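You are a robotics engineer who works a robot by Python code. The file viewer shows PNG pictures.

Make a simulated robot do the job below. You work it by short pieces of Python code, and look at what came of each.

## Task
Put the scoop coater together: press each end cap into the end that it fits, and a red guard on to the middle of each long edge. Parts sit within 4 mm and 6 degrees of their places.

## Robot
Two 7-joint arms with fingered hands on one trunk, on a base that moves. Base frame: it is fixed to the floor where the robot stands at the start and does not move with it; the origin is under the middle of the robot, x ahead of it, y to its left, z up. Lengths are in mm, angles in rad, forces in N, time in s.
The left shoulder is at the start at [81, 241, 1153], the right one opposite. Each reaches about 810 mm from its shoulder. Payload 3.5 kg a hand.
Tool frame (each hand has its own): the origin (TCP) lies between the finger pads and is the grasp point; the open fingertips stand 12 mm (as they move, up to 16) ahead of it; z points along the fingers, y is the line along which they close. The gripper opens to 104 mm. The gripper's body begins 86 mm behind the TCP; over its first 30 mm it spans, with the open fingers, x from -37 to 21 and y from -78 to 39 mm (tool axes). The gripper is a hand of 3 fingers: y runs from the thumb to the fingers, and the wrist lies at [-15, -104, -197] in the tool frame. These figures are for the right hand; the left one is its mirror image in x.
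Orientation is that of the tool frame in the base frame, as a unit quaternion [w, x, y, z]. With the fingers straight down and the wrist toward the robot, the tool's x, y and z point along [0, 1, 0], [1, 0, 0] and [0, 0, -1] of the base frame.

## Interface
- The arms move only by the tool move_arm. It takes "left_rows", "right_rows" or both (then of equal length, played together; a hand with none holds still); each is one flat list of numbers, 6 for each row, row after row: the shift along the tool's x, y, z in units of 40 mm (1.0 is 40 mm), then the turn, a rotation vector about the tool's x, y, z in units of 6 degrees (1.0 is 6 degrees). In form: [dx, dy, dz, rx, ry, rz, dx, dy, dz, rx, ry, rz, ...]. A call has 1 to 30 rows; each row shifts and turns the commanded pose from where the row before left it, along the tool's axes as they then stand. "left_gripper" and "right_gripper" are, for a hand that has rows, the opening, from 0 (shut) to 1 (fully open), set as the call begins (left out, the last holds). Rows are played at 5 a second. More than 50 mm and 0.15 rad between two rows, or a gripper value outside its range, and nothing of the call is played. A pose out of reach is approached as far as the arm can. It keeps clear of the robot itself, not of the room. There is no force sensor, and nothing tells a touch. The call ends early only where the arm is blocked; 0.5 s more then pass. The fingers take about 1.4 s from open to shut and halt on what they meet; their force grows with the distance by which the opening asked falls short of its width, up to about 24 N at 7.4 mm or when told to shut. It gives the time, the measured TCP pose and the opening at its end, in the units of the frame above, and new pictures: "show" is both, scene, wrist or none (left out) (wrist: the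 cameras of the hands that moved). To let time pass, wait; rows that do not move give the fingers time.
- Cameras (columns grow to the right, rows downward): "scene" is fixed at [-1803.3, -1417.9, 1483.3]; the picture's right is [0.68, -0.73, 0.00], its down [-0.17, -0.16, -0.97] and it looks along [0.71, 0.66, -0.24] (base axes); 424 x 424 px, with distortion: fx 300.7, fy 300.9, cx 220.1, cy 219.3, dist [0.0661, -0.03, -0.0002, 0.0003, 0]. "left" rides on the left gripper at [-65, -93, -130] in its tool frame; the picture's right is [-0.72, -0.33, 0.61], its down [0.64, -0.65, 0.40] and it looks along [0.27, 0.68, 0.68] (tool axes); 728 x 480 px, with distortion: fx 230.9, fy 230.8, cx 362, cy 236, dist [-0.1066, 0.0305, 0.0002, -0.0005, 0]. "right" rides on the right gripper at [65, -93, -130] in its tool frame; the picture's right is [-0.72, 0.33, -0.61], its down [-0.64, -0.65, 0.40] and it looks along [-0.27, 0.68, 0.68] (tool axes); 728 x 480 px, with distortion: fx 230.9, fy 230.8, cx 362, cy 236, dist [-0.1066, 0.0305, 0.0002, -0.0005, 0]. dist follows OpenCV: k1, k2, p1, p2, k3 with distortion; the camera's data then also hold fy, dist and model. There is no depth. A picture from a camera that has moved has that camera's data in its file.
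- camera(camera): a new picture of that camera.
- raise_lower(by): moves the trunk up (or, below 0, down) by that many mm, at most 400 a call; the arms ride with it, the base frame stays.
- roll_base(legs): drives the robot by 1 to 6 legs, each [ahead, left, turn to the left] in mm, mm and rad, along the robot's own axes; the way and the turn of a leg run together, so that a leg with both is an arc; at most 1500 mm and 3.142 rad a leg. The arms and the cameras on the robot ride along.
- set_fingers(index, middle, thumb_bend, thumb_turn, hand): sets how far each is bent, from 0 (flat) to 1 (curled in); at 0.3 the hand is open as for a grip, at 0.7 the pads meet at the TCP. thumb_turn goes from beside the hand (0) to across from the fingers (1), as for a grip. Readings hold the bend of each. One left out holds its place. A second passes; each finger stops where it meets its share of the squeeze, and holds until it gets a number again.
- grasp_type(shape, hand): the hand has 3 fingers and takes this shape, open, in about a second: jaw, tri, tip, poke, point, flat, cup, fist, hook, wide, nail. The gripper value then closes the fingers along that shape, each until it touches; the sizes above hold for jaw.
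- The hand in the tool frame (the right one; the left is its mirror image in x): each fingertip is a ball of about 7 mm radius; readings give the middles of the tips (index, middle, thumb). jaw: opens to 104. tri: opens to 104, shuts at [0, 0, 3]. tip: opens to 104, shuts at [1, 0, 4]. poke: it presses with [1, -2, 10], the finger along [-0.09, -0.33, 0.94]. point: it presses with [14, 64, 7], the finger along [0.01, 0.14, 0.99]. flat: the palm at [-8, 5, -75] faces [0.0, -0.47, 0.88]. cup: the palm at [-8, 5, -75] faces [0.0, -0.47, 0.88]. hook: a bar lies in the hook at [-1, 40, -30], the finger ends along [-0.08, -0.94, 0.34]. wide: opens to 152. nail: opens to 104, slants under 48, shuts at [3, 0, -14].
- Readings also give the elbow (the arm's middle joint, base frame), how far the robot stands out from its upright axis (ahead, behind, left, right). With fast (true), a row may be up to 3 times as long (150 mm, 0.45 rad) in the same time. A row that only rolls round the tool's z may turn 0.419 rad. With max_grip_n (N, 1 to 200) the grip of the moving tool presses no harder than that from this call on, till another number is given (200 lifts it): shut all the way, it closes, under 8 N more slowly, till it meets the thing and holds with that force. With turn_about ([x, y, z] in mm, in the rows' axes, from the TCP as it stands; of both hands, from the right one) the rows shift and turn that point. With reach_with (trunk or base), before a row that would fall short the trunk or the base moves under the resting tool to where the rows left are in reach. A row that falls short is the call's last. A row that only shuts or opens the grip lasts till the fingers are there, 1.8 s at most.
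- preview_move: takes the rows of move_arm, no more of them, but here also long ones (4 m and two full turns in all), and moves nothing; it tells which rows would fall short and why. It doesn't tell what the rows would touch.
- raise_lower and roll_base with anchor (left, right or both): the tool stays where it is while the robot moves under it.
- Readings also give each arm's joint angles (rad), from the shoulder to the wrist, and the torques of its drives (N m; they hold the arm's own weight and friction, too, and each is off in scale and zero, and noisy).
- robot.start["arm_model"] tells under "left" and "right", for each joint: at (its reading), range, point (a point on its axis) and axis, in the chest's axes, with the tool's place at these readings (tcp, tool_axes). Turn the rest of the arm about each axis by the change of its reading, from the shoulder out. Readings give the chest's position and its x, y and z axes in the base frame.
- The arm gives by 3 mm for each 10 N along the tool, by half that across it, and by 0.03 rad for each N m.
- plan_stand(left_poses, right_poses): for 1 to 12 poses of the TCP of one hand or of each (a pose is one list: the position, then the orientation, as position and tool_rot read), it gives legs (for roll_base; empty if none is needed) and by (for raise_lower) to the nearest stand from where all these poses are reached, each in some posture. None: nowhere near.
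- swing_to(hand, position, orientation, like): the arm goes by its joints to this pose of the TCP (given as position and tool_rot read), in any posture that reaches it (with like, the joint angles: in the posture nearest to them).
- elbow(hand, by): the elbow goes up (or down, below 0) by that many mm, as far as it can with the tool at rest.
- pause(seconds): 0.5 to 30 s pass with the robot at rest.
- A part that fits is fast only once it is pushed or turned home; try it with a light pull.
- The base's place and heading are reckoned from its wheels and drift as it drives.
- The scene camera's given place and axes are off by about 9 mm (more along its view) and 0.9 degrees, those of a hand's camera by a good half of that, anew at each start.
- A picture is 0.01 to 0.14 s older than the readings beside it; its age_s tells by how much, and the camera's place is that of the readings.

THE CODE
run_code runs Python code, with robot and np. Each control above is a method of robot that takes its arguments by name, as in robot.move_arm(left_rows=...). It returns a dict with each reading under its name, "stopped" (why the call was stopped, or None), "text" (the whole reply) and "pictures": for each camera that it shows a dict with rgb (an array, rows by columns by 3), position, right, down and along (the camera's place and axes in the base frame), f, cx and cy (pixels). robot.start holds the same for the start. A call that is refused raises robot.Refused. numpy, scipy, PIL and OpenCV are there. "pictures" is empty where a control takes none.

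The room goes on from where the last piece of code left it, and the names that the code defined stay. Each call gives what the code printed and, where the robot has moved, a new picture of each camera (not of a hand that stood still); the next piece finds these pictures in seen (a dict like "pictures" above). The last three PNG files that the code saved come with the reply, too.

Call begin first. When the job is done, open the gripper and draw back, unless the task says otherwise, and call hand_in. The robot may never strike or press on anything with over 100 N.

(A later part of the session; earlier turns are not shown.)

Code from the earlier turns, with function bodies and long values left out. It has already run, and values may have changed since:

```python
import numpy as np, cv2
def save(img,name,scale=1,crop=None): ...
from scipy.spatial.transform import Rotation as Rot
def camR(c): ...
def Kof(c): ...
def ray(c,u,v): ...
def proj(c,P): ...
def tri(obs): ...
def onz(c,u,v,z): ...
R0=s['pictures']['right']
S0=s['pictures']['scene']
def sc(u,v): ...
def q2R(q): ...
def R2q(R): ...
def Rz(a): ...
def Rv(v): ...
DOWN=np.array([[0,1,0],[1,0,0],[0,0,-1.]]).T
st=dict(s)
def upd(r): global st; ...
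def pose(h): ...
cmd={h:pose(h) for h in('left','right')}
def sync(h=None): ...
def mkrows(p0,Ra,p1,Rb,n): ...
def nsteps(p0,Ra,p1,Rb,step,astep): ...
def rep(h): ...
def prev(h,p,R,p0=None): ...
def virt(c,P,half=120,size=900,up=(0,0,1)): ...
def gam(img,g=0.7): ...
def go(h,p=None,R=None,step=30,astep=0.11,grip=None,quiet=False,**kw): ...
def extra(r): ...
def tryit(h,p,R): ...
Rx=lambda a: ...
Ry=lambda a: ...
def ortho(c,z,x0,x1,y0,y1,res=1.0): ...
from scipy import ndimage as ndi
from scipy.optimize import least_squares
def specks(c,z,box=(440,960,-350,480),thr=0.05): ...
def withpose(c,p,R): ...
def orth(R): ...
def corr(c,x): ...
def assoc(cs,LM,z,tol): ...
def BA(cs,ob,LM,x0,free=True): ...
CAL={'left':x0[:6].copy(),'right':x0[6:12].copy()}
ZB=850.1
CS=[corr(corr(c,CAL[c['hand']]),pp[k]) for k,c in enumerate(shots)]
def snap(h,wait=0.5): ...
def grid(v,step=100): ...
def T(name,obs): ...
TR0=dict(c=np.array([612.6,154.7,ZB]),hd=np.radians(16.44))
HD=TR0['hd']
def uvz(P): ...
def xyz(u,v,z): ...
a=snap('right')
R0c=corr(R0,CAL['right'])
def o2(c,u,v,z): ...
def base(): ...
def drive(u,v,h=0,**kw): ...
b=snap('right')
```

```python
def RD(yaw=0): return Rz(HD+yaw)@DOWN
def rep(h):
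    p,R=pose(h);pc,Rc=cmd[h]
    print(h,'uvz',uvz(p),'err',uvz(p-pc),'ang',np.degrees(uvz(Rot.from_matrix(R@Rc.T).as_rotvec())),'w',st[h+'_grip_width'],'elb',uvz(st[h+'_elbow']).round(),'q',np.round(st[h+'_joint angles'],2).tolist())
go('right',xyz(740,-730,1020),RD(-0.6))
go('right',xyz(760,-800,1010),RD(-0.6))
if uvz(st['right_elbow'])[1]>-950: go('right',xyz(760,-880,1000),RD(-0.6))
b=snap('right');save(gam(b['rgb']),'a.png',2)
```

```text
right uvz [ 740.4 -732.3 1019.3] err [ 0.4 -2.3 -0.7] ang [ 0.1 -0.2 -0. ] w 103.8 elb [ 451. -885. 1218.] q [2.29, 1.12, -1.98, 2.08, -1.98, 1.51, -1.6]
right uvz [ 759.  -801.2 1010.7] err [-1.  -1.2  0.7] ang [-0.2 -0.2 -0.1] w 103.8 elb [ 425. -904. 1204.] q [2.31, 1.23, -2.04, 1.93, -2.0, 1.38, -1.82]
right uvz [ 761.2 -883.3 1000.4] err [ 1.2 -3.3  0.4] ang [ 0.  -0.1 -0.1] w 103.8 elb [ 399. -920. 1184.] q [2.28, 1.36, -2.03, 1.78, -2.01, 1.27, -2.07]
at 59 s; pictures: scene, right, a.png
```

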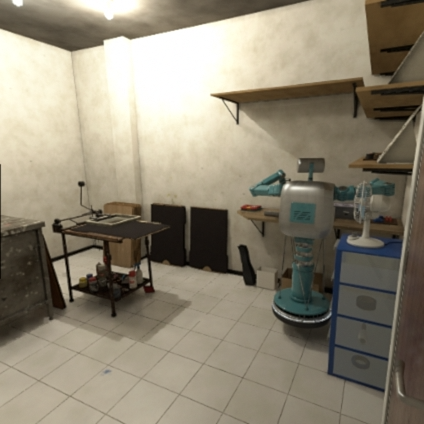

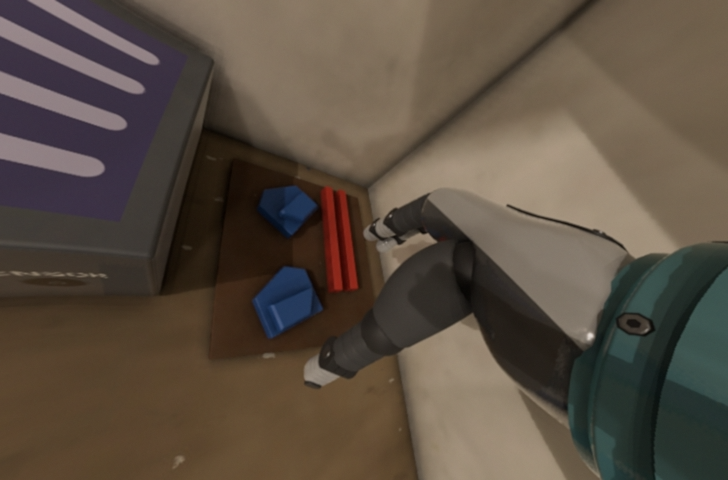

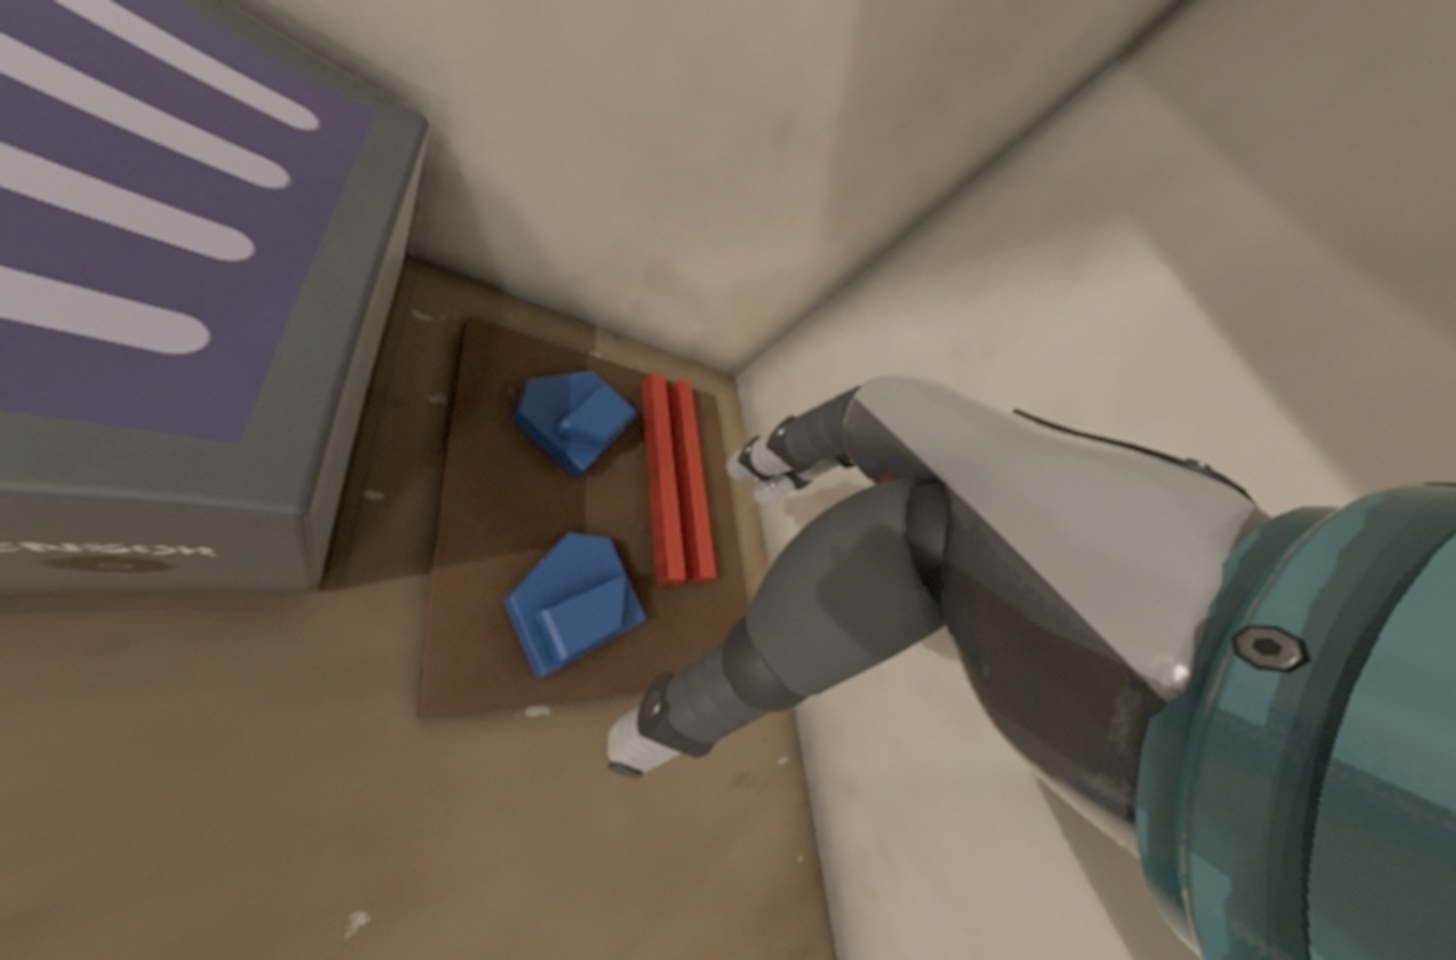

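```python
pa=[b]
go('right',xyz(820,-900,980),RD(-0.6));pa.append(snap('right'))
go('right',xyz(800,-950,950),RD(-0.3));pa.append(snap('right'))
for n,c in zip('abc',pa): save(grid(virt(c,xyz(850,-930,865),130,1000)),n+'.png')
```

```text
right uvz [ 819.1 -900.9  979.7] err [-0.9 -0.9 -0.3] ang [0.  0.  0.1] w 103.8 elb [ 450. -893. 1195.] q [2.17, 1.17, -2.06, 1.46, -1.93, 1.09, -2.14]
right uvz [ 800.  -951.4  951.1] err [ 0.  -1.4  1.1] ang [0.  0.  0.1] w 103.8 elb [ 418. -912. 1174.] q [2.09, 1.3, -2.03, 1.34, -1.7, 0.86, -2.72]
at 62 s; pictures: scene, right, a.png, b.png, c.png
```

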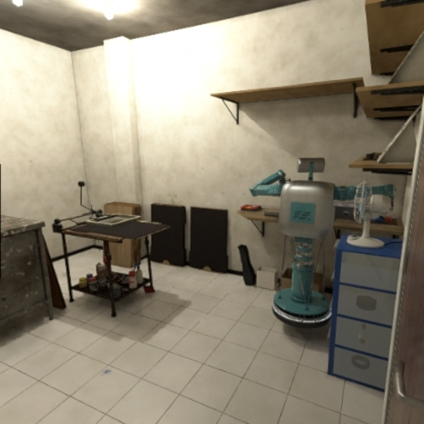

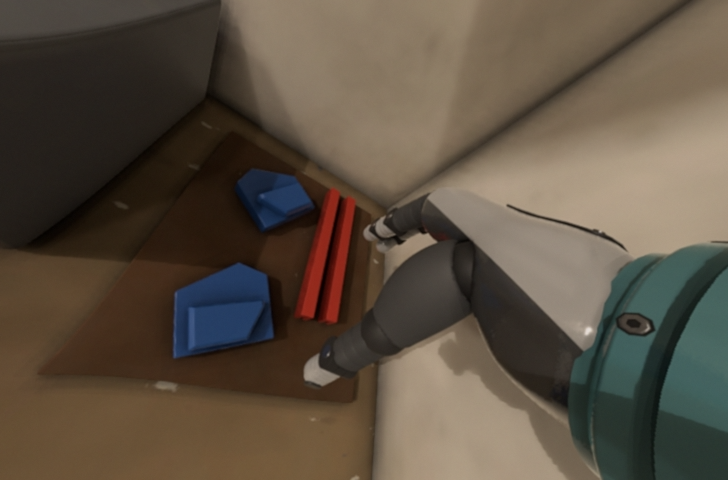

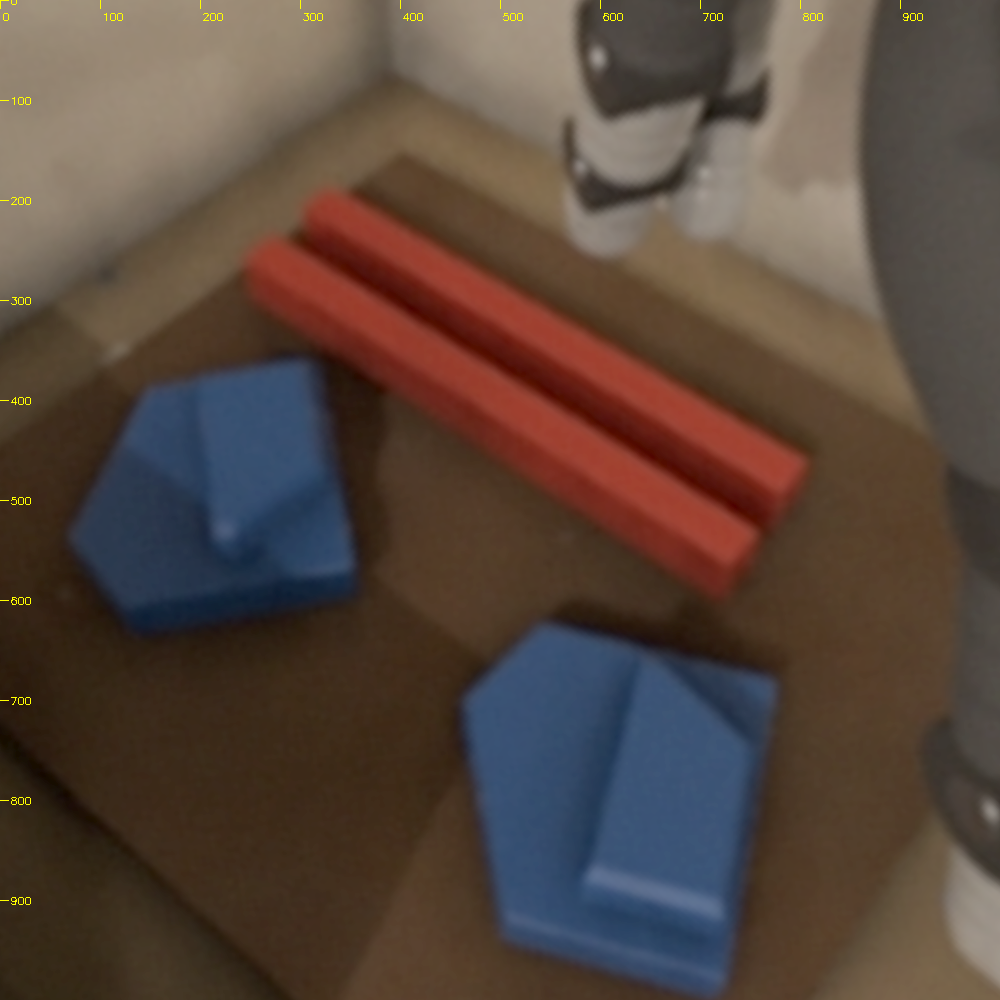

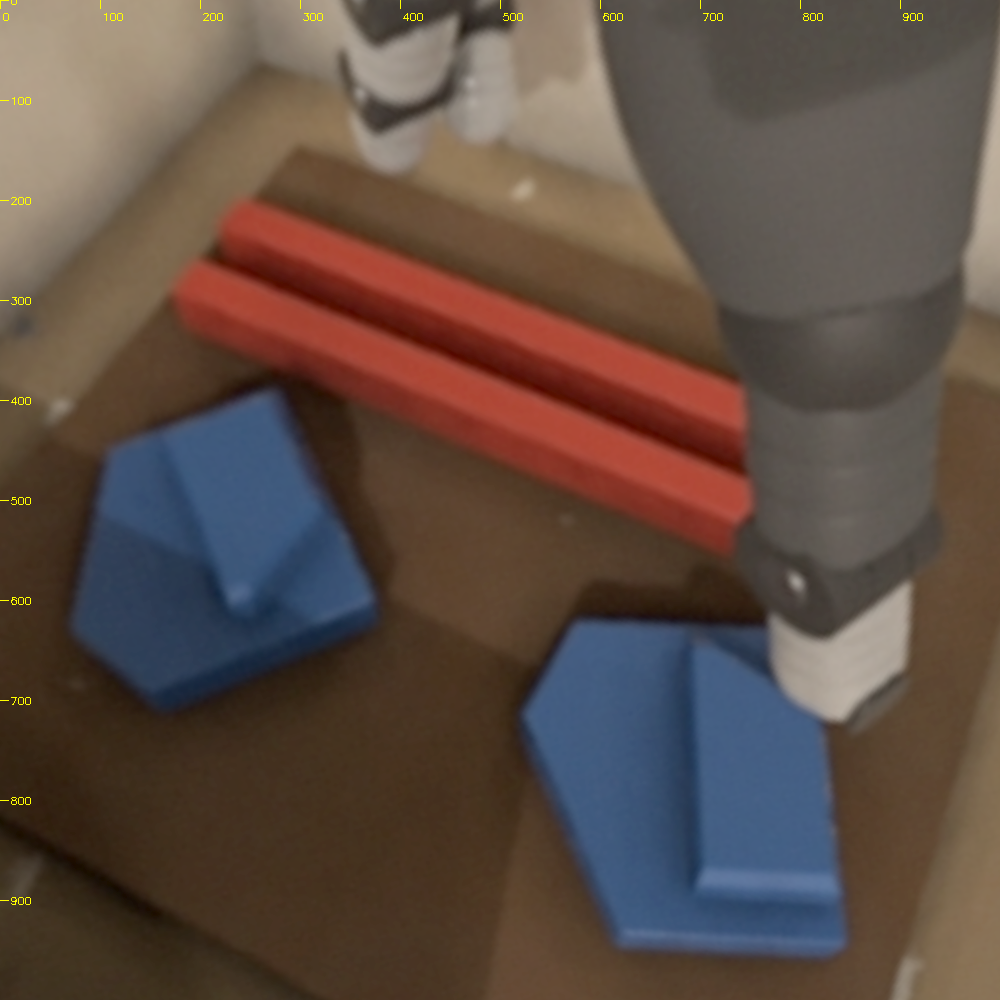

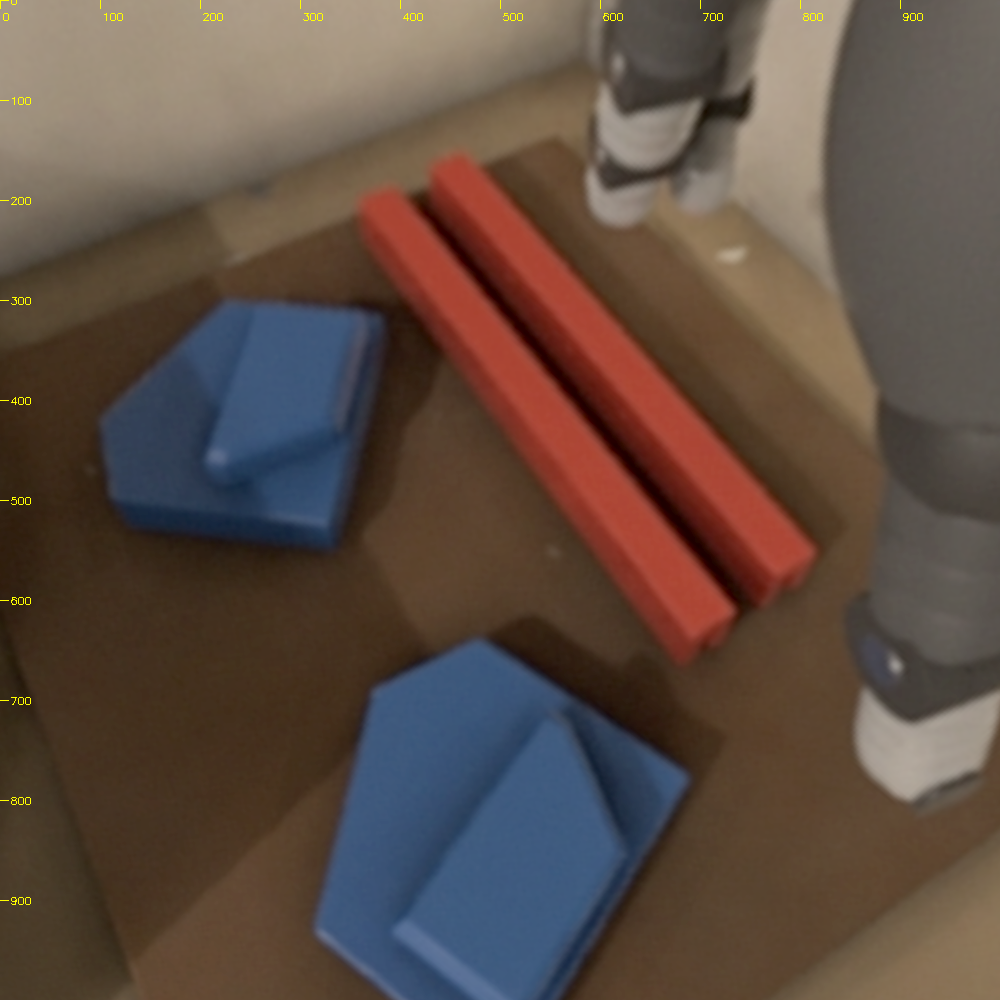

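```python
VA=[virt(c,xyz(850,-930,865),130,1000) for c in pa]
def TU(name,obs):
    P,e=tri(obs);print(name,uvz(P),np.round(e,1));return P
def tv(name,*pts,V=None):
    V=V or VA
    return TU(name,[(V[i],*p) for i,p in enumerate(pts) if p])
c1={}
c1['A']=tv('A',(776,682),None,(688,775))
c1['B']=tv('B',(548,622),(577,620),(481,638))
c1['C']=tv('C',(464,708),(522,712),(372,692))
c1['D']=tv('D',(505,915),(620,935),(317,930))
c1['E']=tv('E',(722,978),(843,937),None)
c1['P1']=tv('P1',(645,655),(697,640),(555,712))
c1['P2']=tv('P2',(752,745),None,(622,855))
c1['P3']=tv('P3',(718,905),(832,877),None)
c1['P4']=tv('P4',(592,870),(702,875),(400,925))
c2={}
c2['A']=tv('A',(353,568),(373,600),(332,520))
c2['B']=tv('B',(125,603),(155,690),(112,497))
c2['C']=tv('C',(69,538),(70,625),(101,425))
c2['D']=tv('D',(150,388),(108,455),(226,301))
c2['E']=tv('E',(318,362),(278,392),(384,316))
c2['P1']=tv('P1',(224,528),(237,590),(216,457))
c2['P2']=tv('P2',(325,478),(325,515),(333,425))
c2['P4']=tv('P4',(200,385),(165,432),(256,308))
tv('Abot',(357,592),(377,622),(333,548))
tv('g1 near L top',(722,565),None,(685,632));tv('g1 near R top',(760,535),None,(735,608));tv('g1 near L bot',(720,600),None,(682,665))
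tv('g2 near L top',(775,492),None,(765,575));tv('g2 near R top',(810,462),None,(816,549))
tv('g1 far L top',(243,262),(175,288),(360,200));tv('g1 far R top',(278,237),(203,259),(394,187))
tv('g2 far L top',(300,210),(220,224),(428,166));tv('g2 far R top',(332,189),(247,199),(461,154))
tv('speck',(115,352),(58,408),(236,259));tv('matcorner',(403,153),(298,146),(555,138));tv('room corner',(397,75),(262,63),(600,60))
for c in(c1,c2):
    print({a+b:round(float(np.linalg.norm((c[a]-c[b])[:2])),1) for a,b in[('A','B'),('B','C'),('C','D'),('D','E'),('E','A'),('P1','P4'),('P1','P2')]})
```

```text
A [ 765.8 -928.3  869.1] [0.6 0.6]
B [ 816.1 -905.7  870.6] [1.2 0.7 0.5]
C [ 817.9 -878.2  868.1] [1.6 1.6 0.8]
D [ 778.8 -845.8  869.2] [0.6 0.6 0.1]
E [ 737.3 -866.2  865.6] [0.5 0.5]
P1 [ 789.1 -907.7  882.5] [0.2 0.1 0.2]
P2 [ 758.1 -903.1  885. ] [0.2 0.2]
P3 [ 745.2 -872.9  878.6] [0.2 0.2]
P4 [ 768.8 -860.8  882. ] [0.6 0.4 0.3]
A [ 863.8 -889.2  867.7] [0.8 0.1 0.9]
B [ 893.7 -844.3  875.1] [0.4 0.2 0.2]
C [ 923.9 -849.4  868.3] [0.3 1.2 1.1]
D [ 945.8 -894.2  869.9] [1.  1.1 0.3]
E [ 917.7 -931.3  869.5] [0.6 0.5 0.4]
P1 [ 887.6 -871.3  881.8] [0.5 0.8 0.6]
P2 [ 882.4 -899.9  878.4] [0.9 0.3 1.2]
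P4 [ 927.7 -899.3  881.9] [1.5 1.6 0.7]
Abot [ 862.  -887.4  859.5] [0.7 0.5 0.3]
g1 near L top [ 793.7 -947.8  868.5] [0.5 0.5]
g1 near R top [ 792.1 -961.7  868.5] [1.1 1.1]
g1 near L bot [ 791.5 -948.   853.8] [0. 0.]
g2 near L top [ 793.6 -969.2  876.9] [0.5 0.5]
g2 near R top [ 793.3 -985.9  873.6] [1. 1.]
g1 far L top [ 961.7 -945.8  872.3] [1.4 1.1 0.4]
g1 far R top [ 957.5 -956.1  876.6] [0.9 0.9 0.3]
g2 far L top [ 962.  -970.1  875.4] [1.  1.1 0.2]
g2 far R top [ 958.2 -980.1  878.7] [0.7 0.9 0.3]
speck [ 982.5 -907.6  849.4] [0.4 0.4 0.1]
matcorner [  972.9 -1025.4   857.2] [0.7 0.9 0.6]
room corner [ 1033.9 -1086.6   828.5] [1.1 0.7 1.7]
{'AB': 55.2, 'BC': 27.5, 'CD': 50.8, 'DE': 46.2, 'EA': 68.2, 'P1P4': 51.2, 'P1P2': 31.3}
{'AB': 53.9, 'BC': 30.6, 'CD': 49.9, 'DE': 46.5, 'EA': 68.4, 'P1P4': 48.9, 'P1P2': 29.0}
at 62 s; pictures: none, as the robot has not moved
```

```python
print('box fr',o2(pa[0],320,588,850),'room corner',o2(pa[0],737,375,850),'bench rear',o2(pa[0],410,258,850))
go('right',xyz(800,-900,990),RD(-0.8))
go('right',xyz(810,-900,990),RD(-1.2));pa.append(snap('right'))
go('right',xyz(760,-950,950),RD(-0.9));pa.append(snap('right'))
for n,c in zip('ab',pa[3:]): save(grid(virt(c,xyz(850,-930,865),130,1000)),n+'.png')
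```

```text
box fr [ 783.6 -760.9  850. ] room corner [ 1017.7 -1068.    850. ] bench rear [1013.8 -765.5  850. ]
right uvz [ 800.2 -902.4  989.4] err [ 0.2 -2.4 -0.6] ang [-0.1 -0.4 -0.2] w 103.8 elb [ 441. -900. 1196.] q [2.18, 1.19, -2.03, 1.56, -2.02, 1.26, -1.9]
right uvz [ 809.4 -902.   989.3] err [-0.6 -2.  -0.7] ang [ 0.1  0.  -0.2] w 103.8 elb [ 486. -874. 1205.] q [2.12, 1.01, -2.03, 1.39, -2.0, 1.46, -1.55]
right uvz [ 759.1 -951.2  950.3] err [-0.9 -1.2  0.3] ang [-0.2 -0.  -0.1] w 103.8 elb [ 407. -916. 1174.] q [2.12, 1.33, -2.05, 1.59, -2.11, 1.22, -1.86]
at 67 s; pictures: scene, right, a.png, b.png
```

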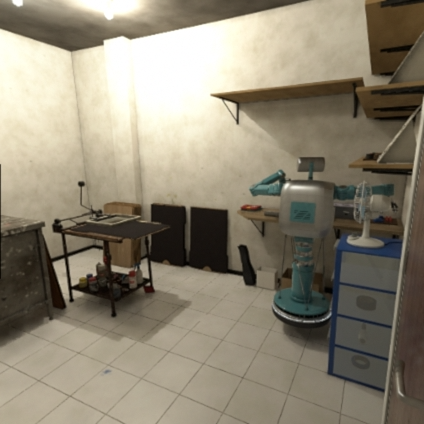

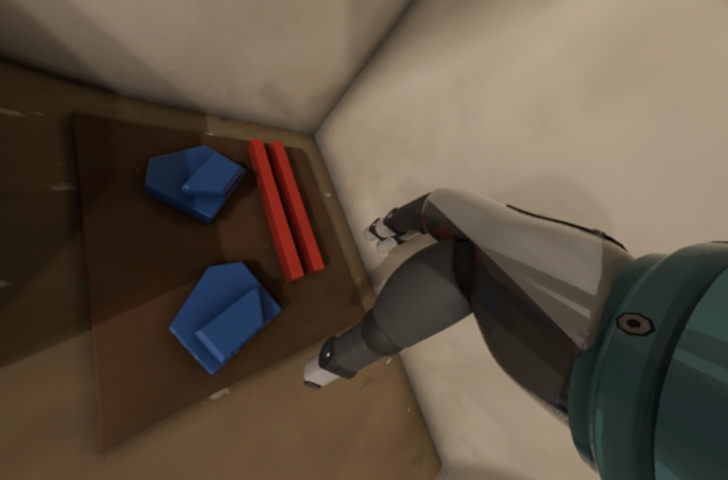

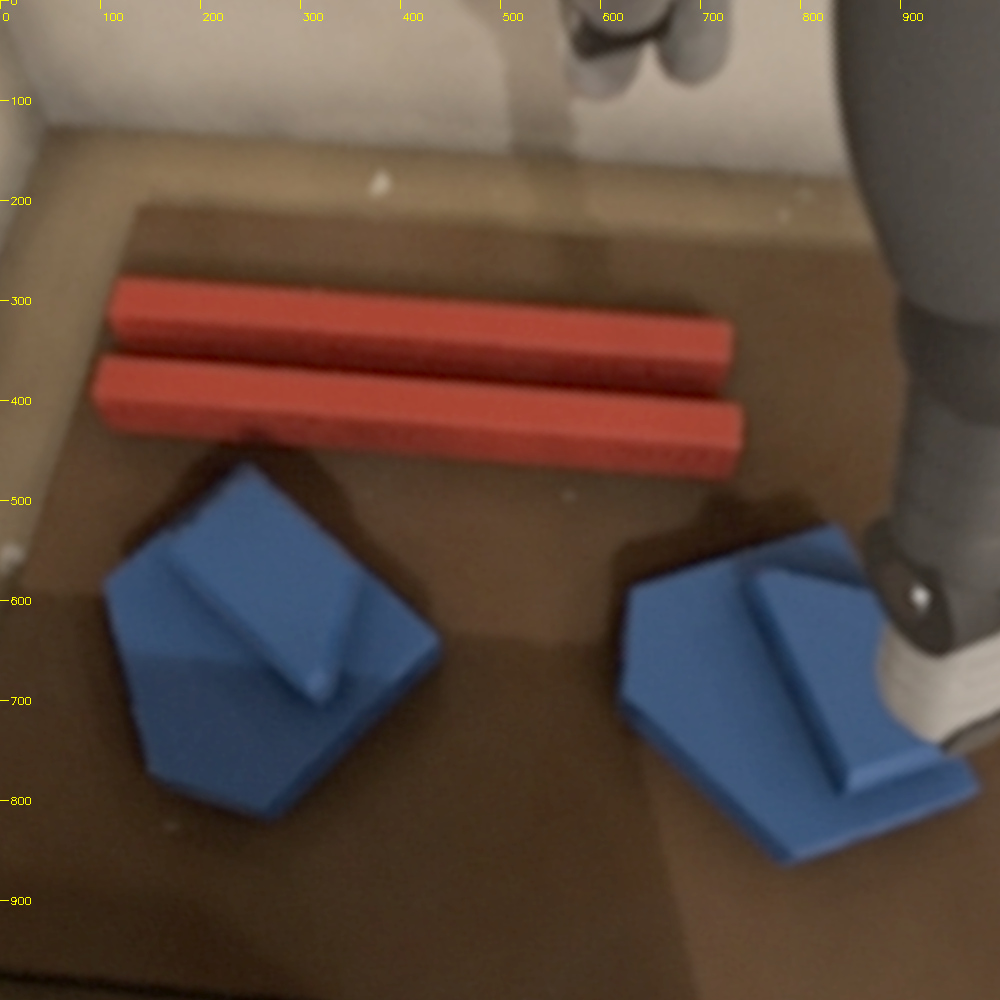

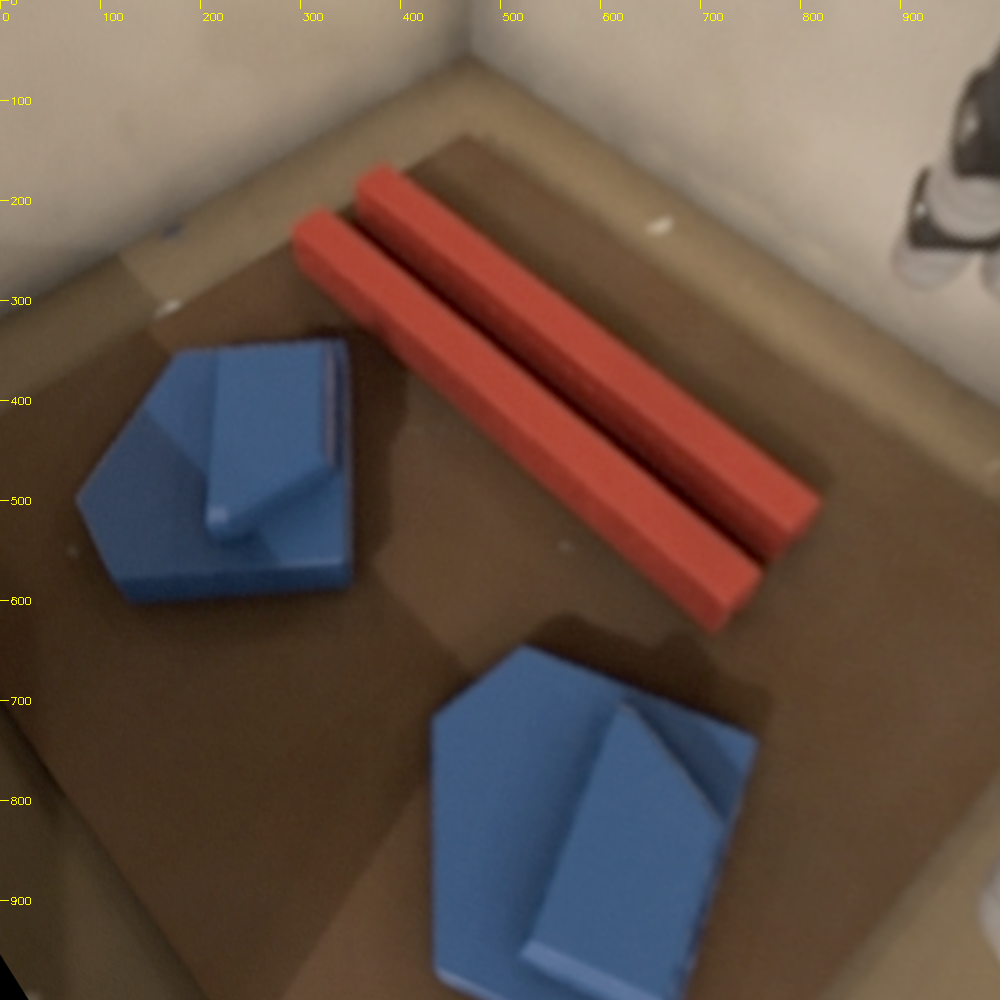

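```python
from scipy.spatial import ConvexHull
def score(img,col):
    f=img.astype(np.float32)
    if col=='blue': sc_=f[...,2]-f[...,0]; m=(f[...,2]>1.25*f[...,0]+4)&(f[...,1]>1.1*f[...,0])
    else: sc_=f[...,0]-1.3*f[...,1]; m=(f[...,0]>2.1*f[...,1]+4)
    return sc_,m
def contour(c,col,seed=None,minarea=60):
    S,m=score(c['rgb'],col);m=cv2.morphologyEx(m.astype(np.uint8),cv2.MORPH_CLOSE,np.ones((3,3)))
    cs,_=cv2.findContours(m,cv2.RETR_EXTERNAL,cv2.CHAIN_APPROX_NONE);out=[]
    G=cv2.GaussianBlur(m.astype(np.float32),(0,0),1.5);gy,gx=np.gradient(G);S=cv2.GaussianBlur(S,(0,0),0.6)
    for k in cs:
        if cv2.contourArea(k)<minarea: continue
        p=k[:,0].astype(float);n=-np.stack([gx[k[:,0,1],k[:,0,0]],gy[k[:,0,1],k[:,0,0]]],1);n/=np.linalg.norm(n,axis=1)[:,None]+1e-9
        t=np.arange(-2.5,3.01,0.125);q=p[:,None]+t[None,:,None]*n[:,None]
        v=ndi.map_coordinates(S,[q[...,1],q[...,0]],order=3,mode='nearest');g=-np.gradient(v,axis=1)
        i=g.argmax(1);ok=(i>0)&(i<len(t)-1);out.append((p+t[i][:,None]*n)[ok])
    if not out: return np.zeros((0,2))
    p=np.vstack(out);H,W_=m.shape
    return p[(p[:,0]>4)&(p[:,1]>4)&(p[:,0]<W_-5)&(p[:,1]<H-5)]
def und(c,uv): return cv2.undistortPointsIter(np.array(uv,float)[:,None],Kof(c),np.array(c['dist'],float),None,None,(3,50,1e-9))[:,0]*c['f']
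def pin(c,P):
    q=(P-c['position'])@camR(c);return q[:,:2]/q[:,2:]*c['f']
def sdist(c,hulls,pts):
    d=None
    for Hh in hulls:
        e=ConvexHull(pin(c,Hh)).equations;x=(pts@e[:,:2].T+e[:,2]).max(1)
        d=x if d is None else np.minimum(d,x)
    return d
def prism(poly,z0,z1): return np.array([[x,y,z] for z in(z0,z1) for x,y in poly],float)
def caphulls(g,sgn):
    a,hAB,hDE,wc,hc,t=g[:6];pd=g[6]
    plate=[(a,0),(a,hAB),(wc,hc),(-a,hDE),(-a,0)];plug=[(-26,3.5),(7,3.5),(25.5,26),(25.5,29),(-26,29)]
    hs=[prism(plate,0,t),prism(plug,t,t+pd-2)]
    return [h*[sgn,1,1] for h in hs]
def place(hs,p,R): return [p+h@R.T for h in hs]
def draw(c,hulls,P,half,size=500,pts=None):
    v=virt(c,P,half,size);im=gam(v['rgb']).copy()
    for Hh in hulls:
        uv=proj(v,Hh);n=len(Hh)//2
        for i in range(n):
            for a,b in((i,(i+1)%n),(n+i,n+(i+1)%n),(i,n+i)): cv2.line(im,tuple(np.round(uv[a]*16).astype(int)),tuple(np.round(uv[b]*16).astype(int)),(255,255,0),1,cv2.LINE_AA,4)
    return im
cb=[und(c,contour(c,'blue')) for c in pa];cr=[und(c,contour(c,'red')) for c in pa]
def capsmodel(x):
    g=np.r_[x[7:13],12]
    return place(caphulls(g,1),xyz(x[0],x[1],x[6]),Rz(HD+x[2]))+place(caphulls(g,-1),xyz(x[3],x[4],x[6]),Rz(HD+x[5]))
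x=np.array([751.5,-897,-1.14,891,-910,-0.66,857,34,55,46,10,70,11.])
for tol in(6,3,1.5):
    hs=capsmodel(x);use=[p[np.abs(sdist(c,hs,p))<tol] for c,p in zip(pa,cb)]
    so=least_squares(lambda x:np.concatenate([sdist(c,capsmodel(x),p) for c,p in zip(pa,use)]),x,loss='soft_l1',f_scale=0.3);x=so.x
print(x.round(2).tolist(),np.median(np.abs(so.fun)));xc=x
def guardhull(L,w,h): return [prism([(-L/2,-w/2),(L/2,-w/2),(L/2,w/2),(-L/2,w/2)],0,h)]
def gm(x): return place(guardhull(*x[7:10]),xyz(x[0],x[1],x[6]),Rz(HD+x[2]))+place(guardhull(*x[7:10]),xyz(x[3],x[4],x[6]),Rz(HD+x[5]))
x=np.array([877,-955,0,877,-978,0,856,168,12,16.])
for tol in(6,3,1.5):
    hs=gm(x);use=[p[np.abs(sdist(c,hs,p))<tol] for c,p in zip(pa,cr)]
    so=least_squares(lambda x:np.concatenate([sdist(c,gm(x),p) for c,p in zip(pa,use)]),x,loss='soft_l1',f_scale=0.3);x=so.x
print(x.round(2).tolist(),np.median(np.abs(so.fun)));xg=x
save(np.vstack([np.hstack([draw(pa[i],capsmodel(xc)+gm(xg),xyz(850,-920,865),130,750) for i in r]) for r in((0,2),(3,4))]),'a.png')
```

```text
[750.8, -895.55, -1.15, 888.57, -908.94, -0.65, 858.85, 34.83, 55.15, 45.08, 10.39, 67.24, 13.73] 0.39317212674216684
[874.44, -951.04, 0.0, 877.02, -977.08, 0.01, 859.18, 168.58, 13.15, 16.92] 0.2161787224938827
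at 67 s; pictures: a.png
```

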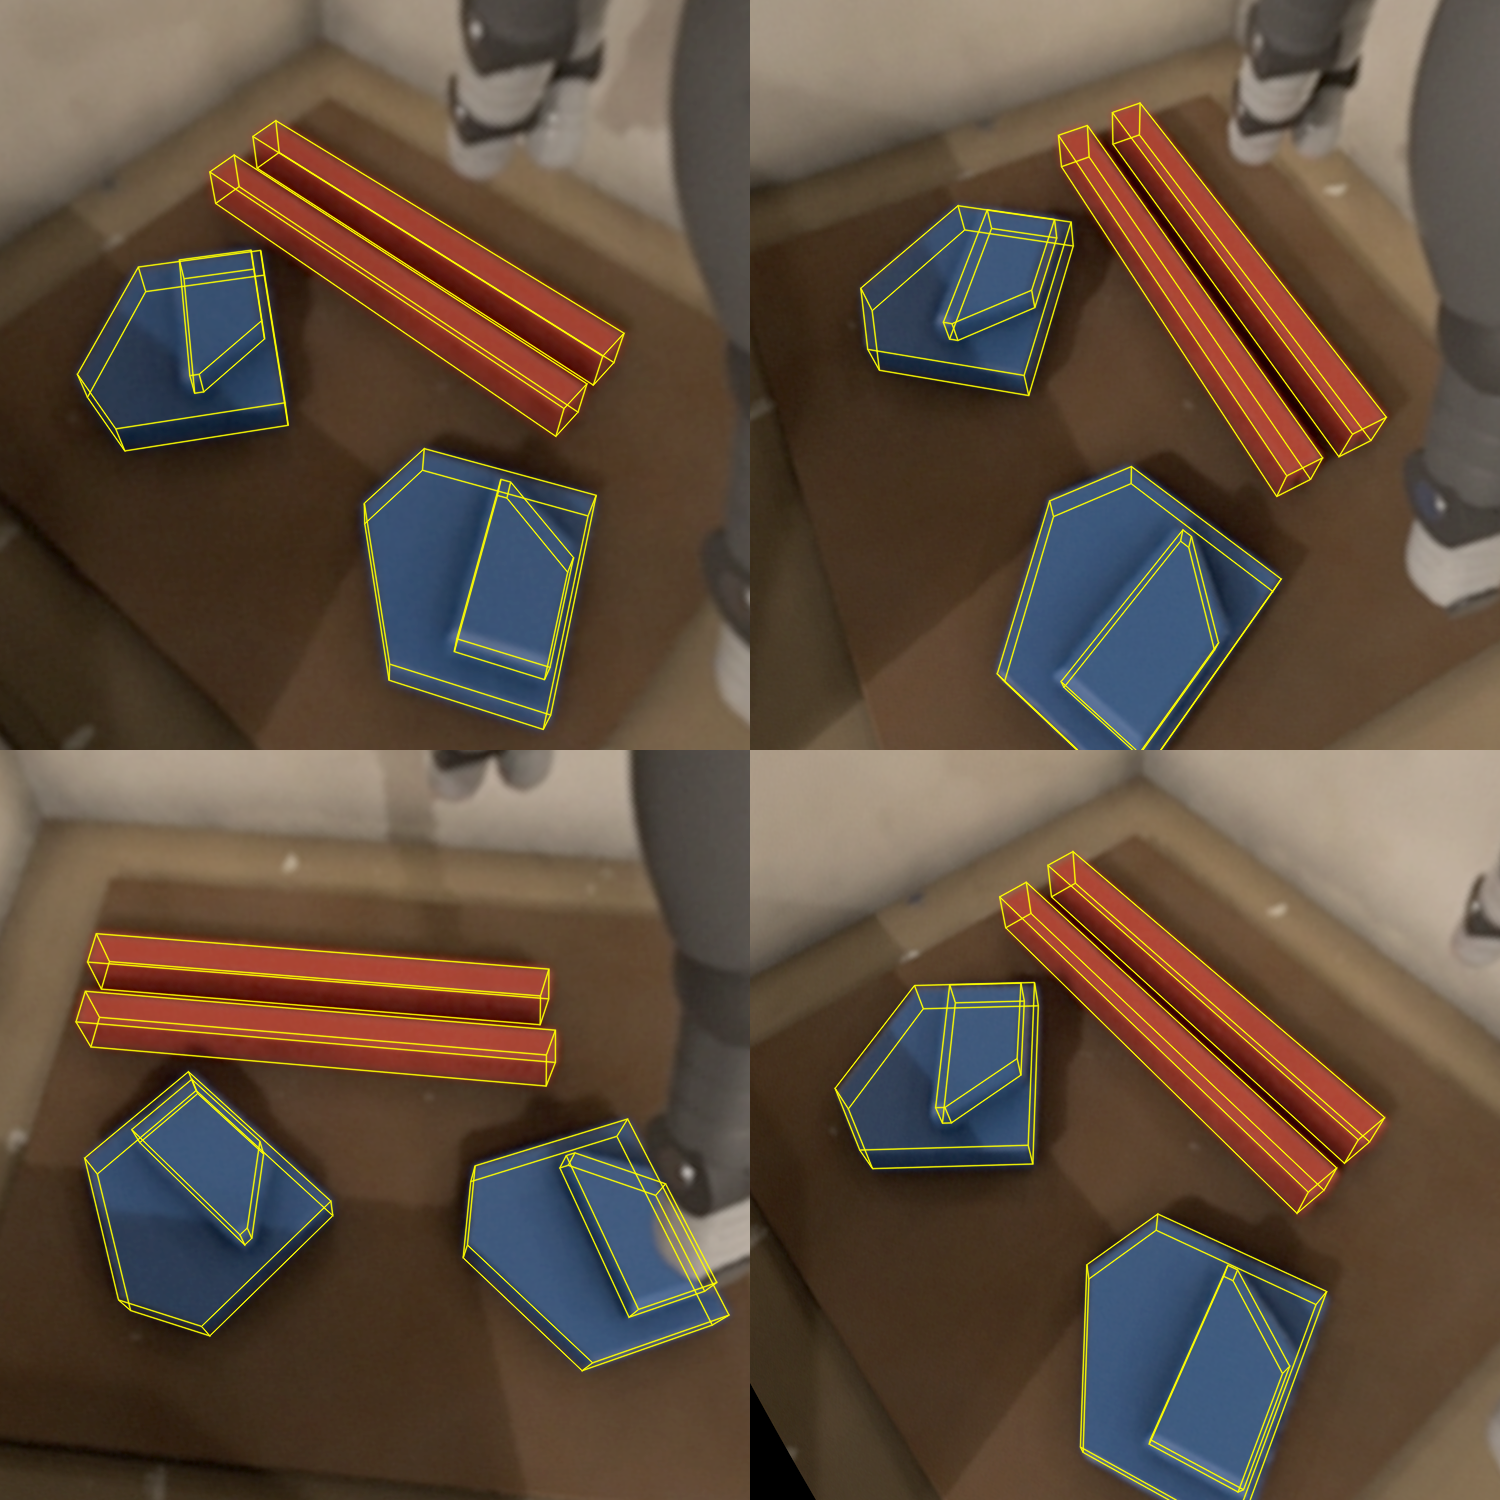

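```python
VA=[virt(c,xyz(850,-930,865),130,1000) for c in pa]
tv('matcorner',(403,153),(298,146),(555,138),(137,205),(467,133))
tv('speck bench',None,(523,189),(732,255),(380,184),(660,226))
tv('speck bench',(115,352),(58,408),(236,259),(10,553),(168,307))
tv('speck mat',(567,537),(567,519),(552,551),(569,495),(565,545))
tv('speck mat',(64,594),(77,684),(90,469),(171,826),(72,551))
tv('P1 c1',(645,655),(697,640),(555,712),(762,570),(625,705))
tv('P4 c1',(592,870),(702,875),(400,925),(848,775),(527,945))
tv('P1 c2',(224,528),(237,590),(216,457),(318,683),(216,517))
# finger geometry at several openings (hand is in free air)
go('right',xyz(765,-890,960),RD(-1.15))
for g in(0.85,0.67,0.3,0.12,0.0,0.85):
    r=upd(robot.move_arm(right_rows=[0]*6,right_gripper=g));print(g,r['right_grip_width'],r['right_fingertips'],r['right_bend'])
```

```text
matcorner [  972.8 -1026.2   856.7] [0.4 1.2 1.1 0.6 1.5]
speck bench [  900.7 -1049.2   849.5] [1.2 0.5 0.4 1.4]
speck bench [ 979.3 -906.9  852.2] [1.  1.2 0.3 1.4 1.2]
speck mat [ 832.1 -935.8  858.9] [0.5 0.9 0.7 0.5 1.1]
speck mat [ 918.1 -840.7  858.7] [0.4 1.2 0.3 0.8 1.2]
P1 c1 [ 787.7 -906.3  886.2] [0.7 1.3 0.8 0.8 1.5]
P4 c1 [ 768.4 -860.8  882.7] [0.3 0.9 0.5 0.7 1.2]
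P1 c2 [ 885.4 -870.6  883.9] [0.3 1.9 0.1 0.6 1.7]
right uvz [ 765.9 -893.3  960.4] err [ 0.9 -3.3  0.4] ang [-0.2 -0.4 -0.3] w 103.8 elb [ 450. -897. 1191.] q [2.09, 1.18, -2.02, 1.66, -2.1, 1.48, -1.46]
0.85 88.3 [[5.9, 48.8, 3.6], [-10.7, 50.5, 3.8], [0.8, -49.2, 4.0]] [0.37, 0.36, 0.36, 0.98]
0.67 71.8 [[6.1, 40.8, 4.0], [-10.2, 42.2, 4.1], [-0.2, -42.9, 3.1]] [0.43, 0.43, 0.42, 0.99]
0.3 29.7 [[5.6, 22.5, 4.1], [-10.4, 23.3, 3.2], [-1.0, -23.3, 3.1]] [0.59, 0.58, 0.59, 1.0]
0.12 10.2 [[5.2, 13.8, 4.1], [-11.1, 12.7, 4.0], [0.5, -12.9, 3.4]] [0.66, 0.66, 0.66, 1.0]
0.0 0.0 [[5.8, 4.7, 5.0], [-11.3, 4.1, 2.7], [-2.0, -3.0, 1.1]] [0.7, 0.71, 0.7, 1.0]
0.85 88.5 [[5.9, 51.2, 4.5], [-11.4, 50.9, 3.6], [0.3, -52.2, 3.0]] [0.36, 0.36, 0.37, 0.98]
at 75 s; pictures: scene, right
```

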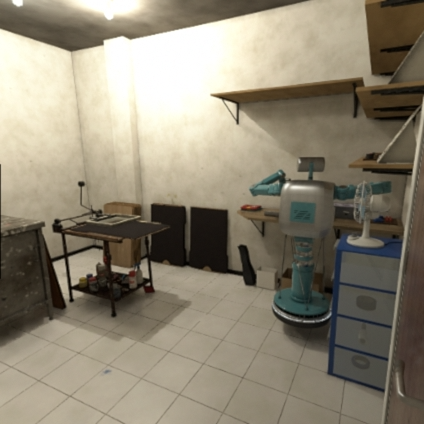

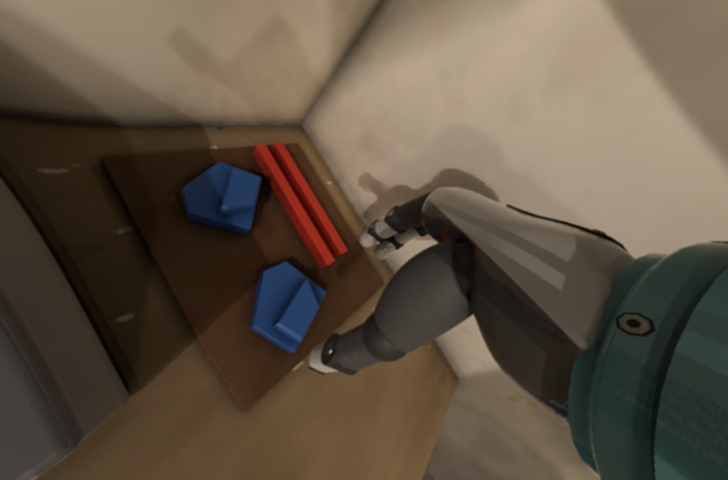

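```python
def learn(h,a=0.5):
    p,R=pose(h);pc,Rc=cmd[h]
    cmd[h]=(pc+a*(p-pc),Rv(a*Rot.from_matrix(R@Rc.T).as_rotvec())@Rc)
def goL(h,p=None,R=None,**kw):
    r=go(h,p,R,**kw);learn(h,0.4);return r
def grip(h,g,**kw):
    r=upd(robot.move_arm(**{h+'_rows':[0]*6,h+'_gripper':g},**kw));print(h,'grip',r[h+'_grip_width'],r[h+'_fingertips'],extra(r));return r
CG=np.r_[xc[7:13],12]
def capframe(u,v,z,yaw): return xyz(u,v,z),Rz(HD+yaw)
p1,Rc1=capframe(xc[0],xc[1],858,xc[2]);p2,Rc2=capframe(xc[3],xc[4],858,xc[5])
G=p1+Rc1@[0,27,0]
learn('right',0.7)
goL('right',G+[0,0,60],RD(xc[2]),grip=0.82)
goL('right',G+[0,0,35],RD(xc[2]),step=15)
a=snap('right')
goL('right',G+[0,0,12.5],RD(xc[2]),step=8)
b=snap('right')
save(np.hstack([draw(c,capsmodel(xc),G+[0,0,10],80,700) for c in(a,b)]),'a.png')
```

```text
right uvz [ 773.9 -883.1  916.8] err [-1.5  1.4 -1.2] ang [0.2 0.1 0.2] w 86.6 elb [ 462. -887. 1184.] q [2.01, 1.12, -2.07, 1.62, -2.12, 1.39, -1.39]
right uvz [ 773.9 -885.   893.3] err [-1.6 -0.5  0.3] ang [0.2 0.  0.2] w 86.6 elb [ 468. -886. 1174.] q [1.95, 1.11, -2.08, 1.6, -2.14, 1.34, -1.36]
right uvz [ 775.4 -885.2  872.6] err [-0.1 -0.7  2.1] ang [-0.2 -0.  -0. ] w 86.5 elb [ 472. -881. 1171.] q [1.9, 1.09, -2.08, 1.58, -2.17, 1.3, -1.31]
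at 79 s; pictures: scene, right, a.png
```

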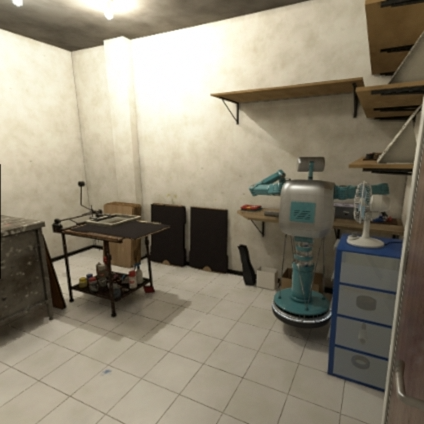

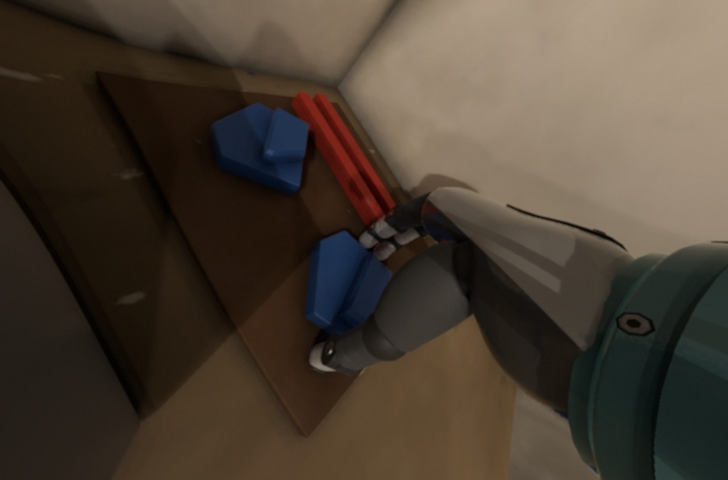

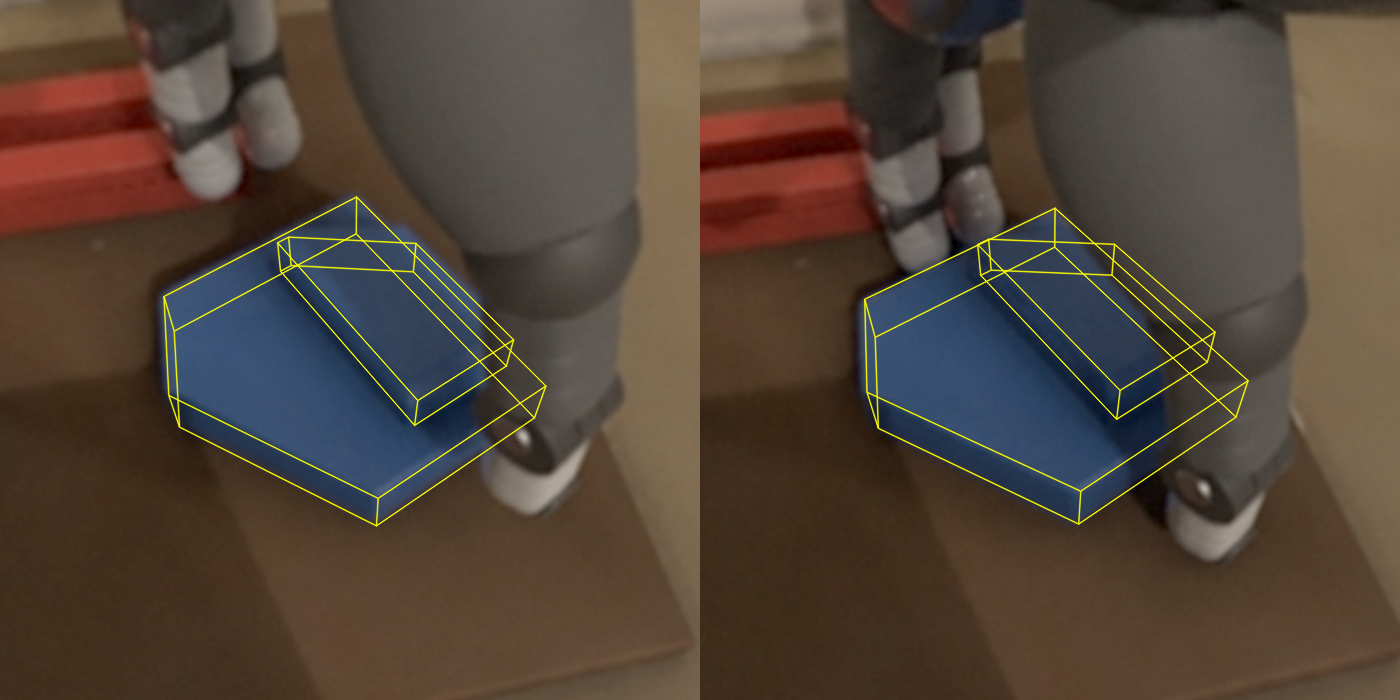

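```python
print(uvz(pose('right')[0]),uvz(cmd['right'][0]))
go('right',G+[0,0,12],RD(xc[2]),step=8)
grip('right',0.0,max_grip_n=14)
go('right',G+[0,0,45],step=8)
b=snap('right');print(st['right_grip_width'],st['right_fingertips'])
def capH(p,R,sgn): return place(caphulls(CG,sgn),p,R)
def fitcap(cs,p,R,sgn,flat=False,tols=(6,3,1.5),prior=(5,0.1),verbose=True):
    pts=[und(c,contour(c,'blue')) for c in cs]
    ctr=np.array([0,28,10.])
    def ps(x):
        if flat: x=np.array([x[0],x[1],0,0,0,x[2]])
        Rn=Rv(x[3:]*0.01)@R;return p+R@ctr+x[:3]-Rn@ctr,Rn
    x=np.zeros(3 if flat else 6);w=np.array([prior[0]]*2+[prior[1]*100]) if flat else np.array([prior[0]]*3+[prior[1]*100]*3)
    for tol in tols:
        hs=capH(*ps(x),sgn);use=[q[np.abs(sdist(c,hs,q))<tol] for c,q in zip(cs,pts)]
        so=least_squares(lambda x:np.concatenate([sdist(c,capH(*ps(x),sgn),q) for c,q in zip(cs,use)]+[x/w*0.5]),x,loss='cauchy',f_scale=0.4);x=so.x
    if verbose: print('fit dx',x.round(1),'n',[len(q) for q in use],'med',np.median(np.abs(so.fun)).round(2))
    return ps(x)
pp_,RR=fitcap([b],p1+[0,0,33],Rc1,1)
print('cap in tool',b['tR'].T@(pp_-b['tp']),(b['tR'].T@RR).round(3).tolist())
save(draw(b,capH(pp_,RR,1),b['tp'],70,800),'a.png')
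```

```text
[ 775.1 -885.3  872.5] [ 775.4 -884.8  871.3]
right uvz [ 775.2 -885.3  872.3] err [-0.2 -0.8  2.3] ang [-0.3 -0.1 -0. ] w 86.5 elb [ 474. -887. 1166.] q [1.9, 1.09, -2.08, 1.58, -2.17, 1.3, -1.31]
right grip 69.2 [[6.0, 41.8, 4.4], [-11.8, 40.4, 3.6], [-0.2, -43.1, 2.9]] []
right uvz [ 775.  -882.6  902.5] err [-0.5  1.9 -0.5] ang [ 0.  0. -0.] w 39.4 elb [ 464. -886. 1175.] q [1.96, 1.12, -2.05, 1.61, -2.14, 1.36, -1.36]
28.6 [[6.2, 19.1, 3.6], [-10.4, 23.7, 3.9], [0.1, -20.2, 2.7]]
fit dx [ -1.6  -0.  -12.4   1.   -5.7  10.6] n [28] med 0.09
cap in tool [-27.8   4.1  25. ] [[0.105, 0.993, -0.051], [0.994, -0.107, -0.027], [-0.032, -0.048, -0.998]]
at 83 s; pictures: scene, right, a.png
```

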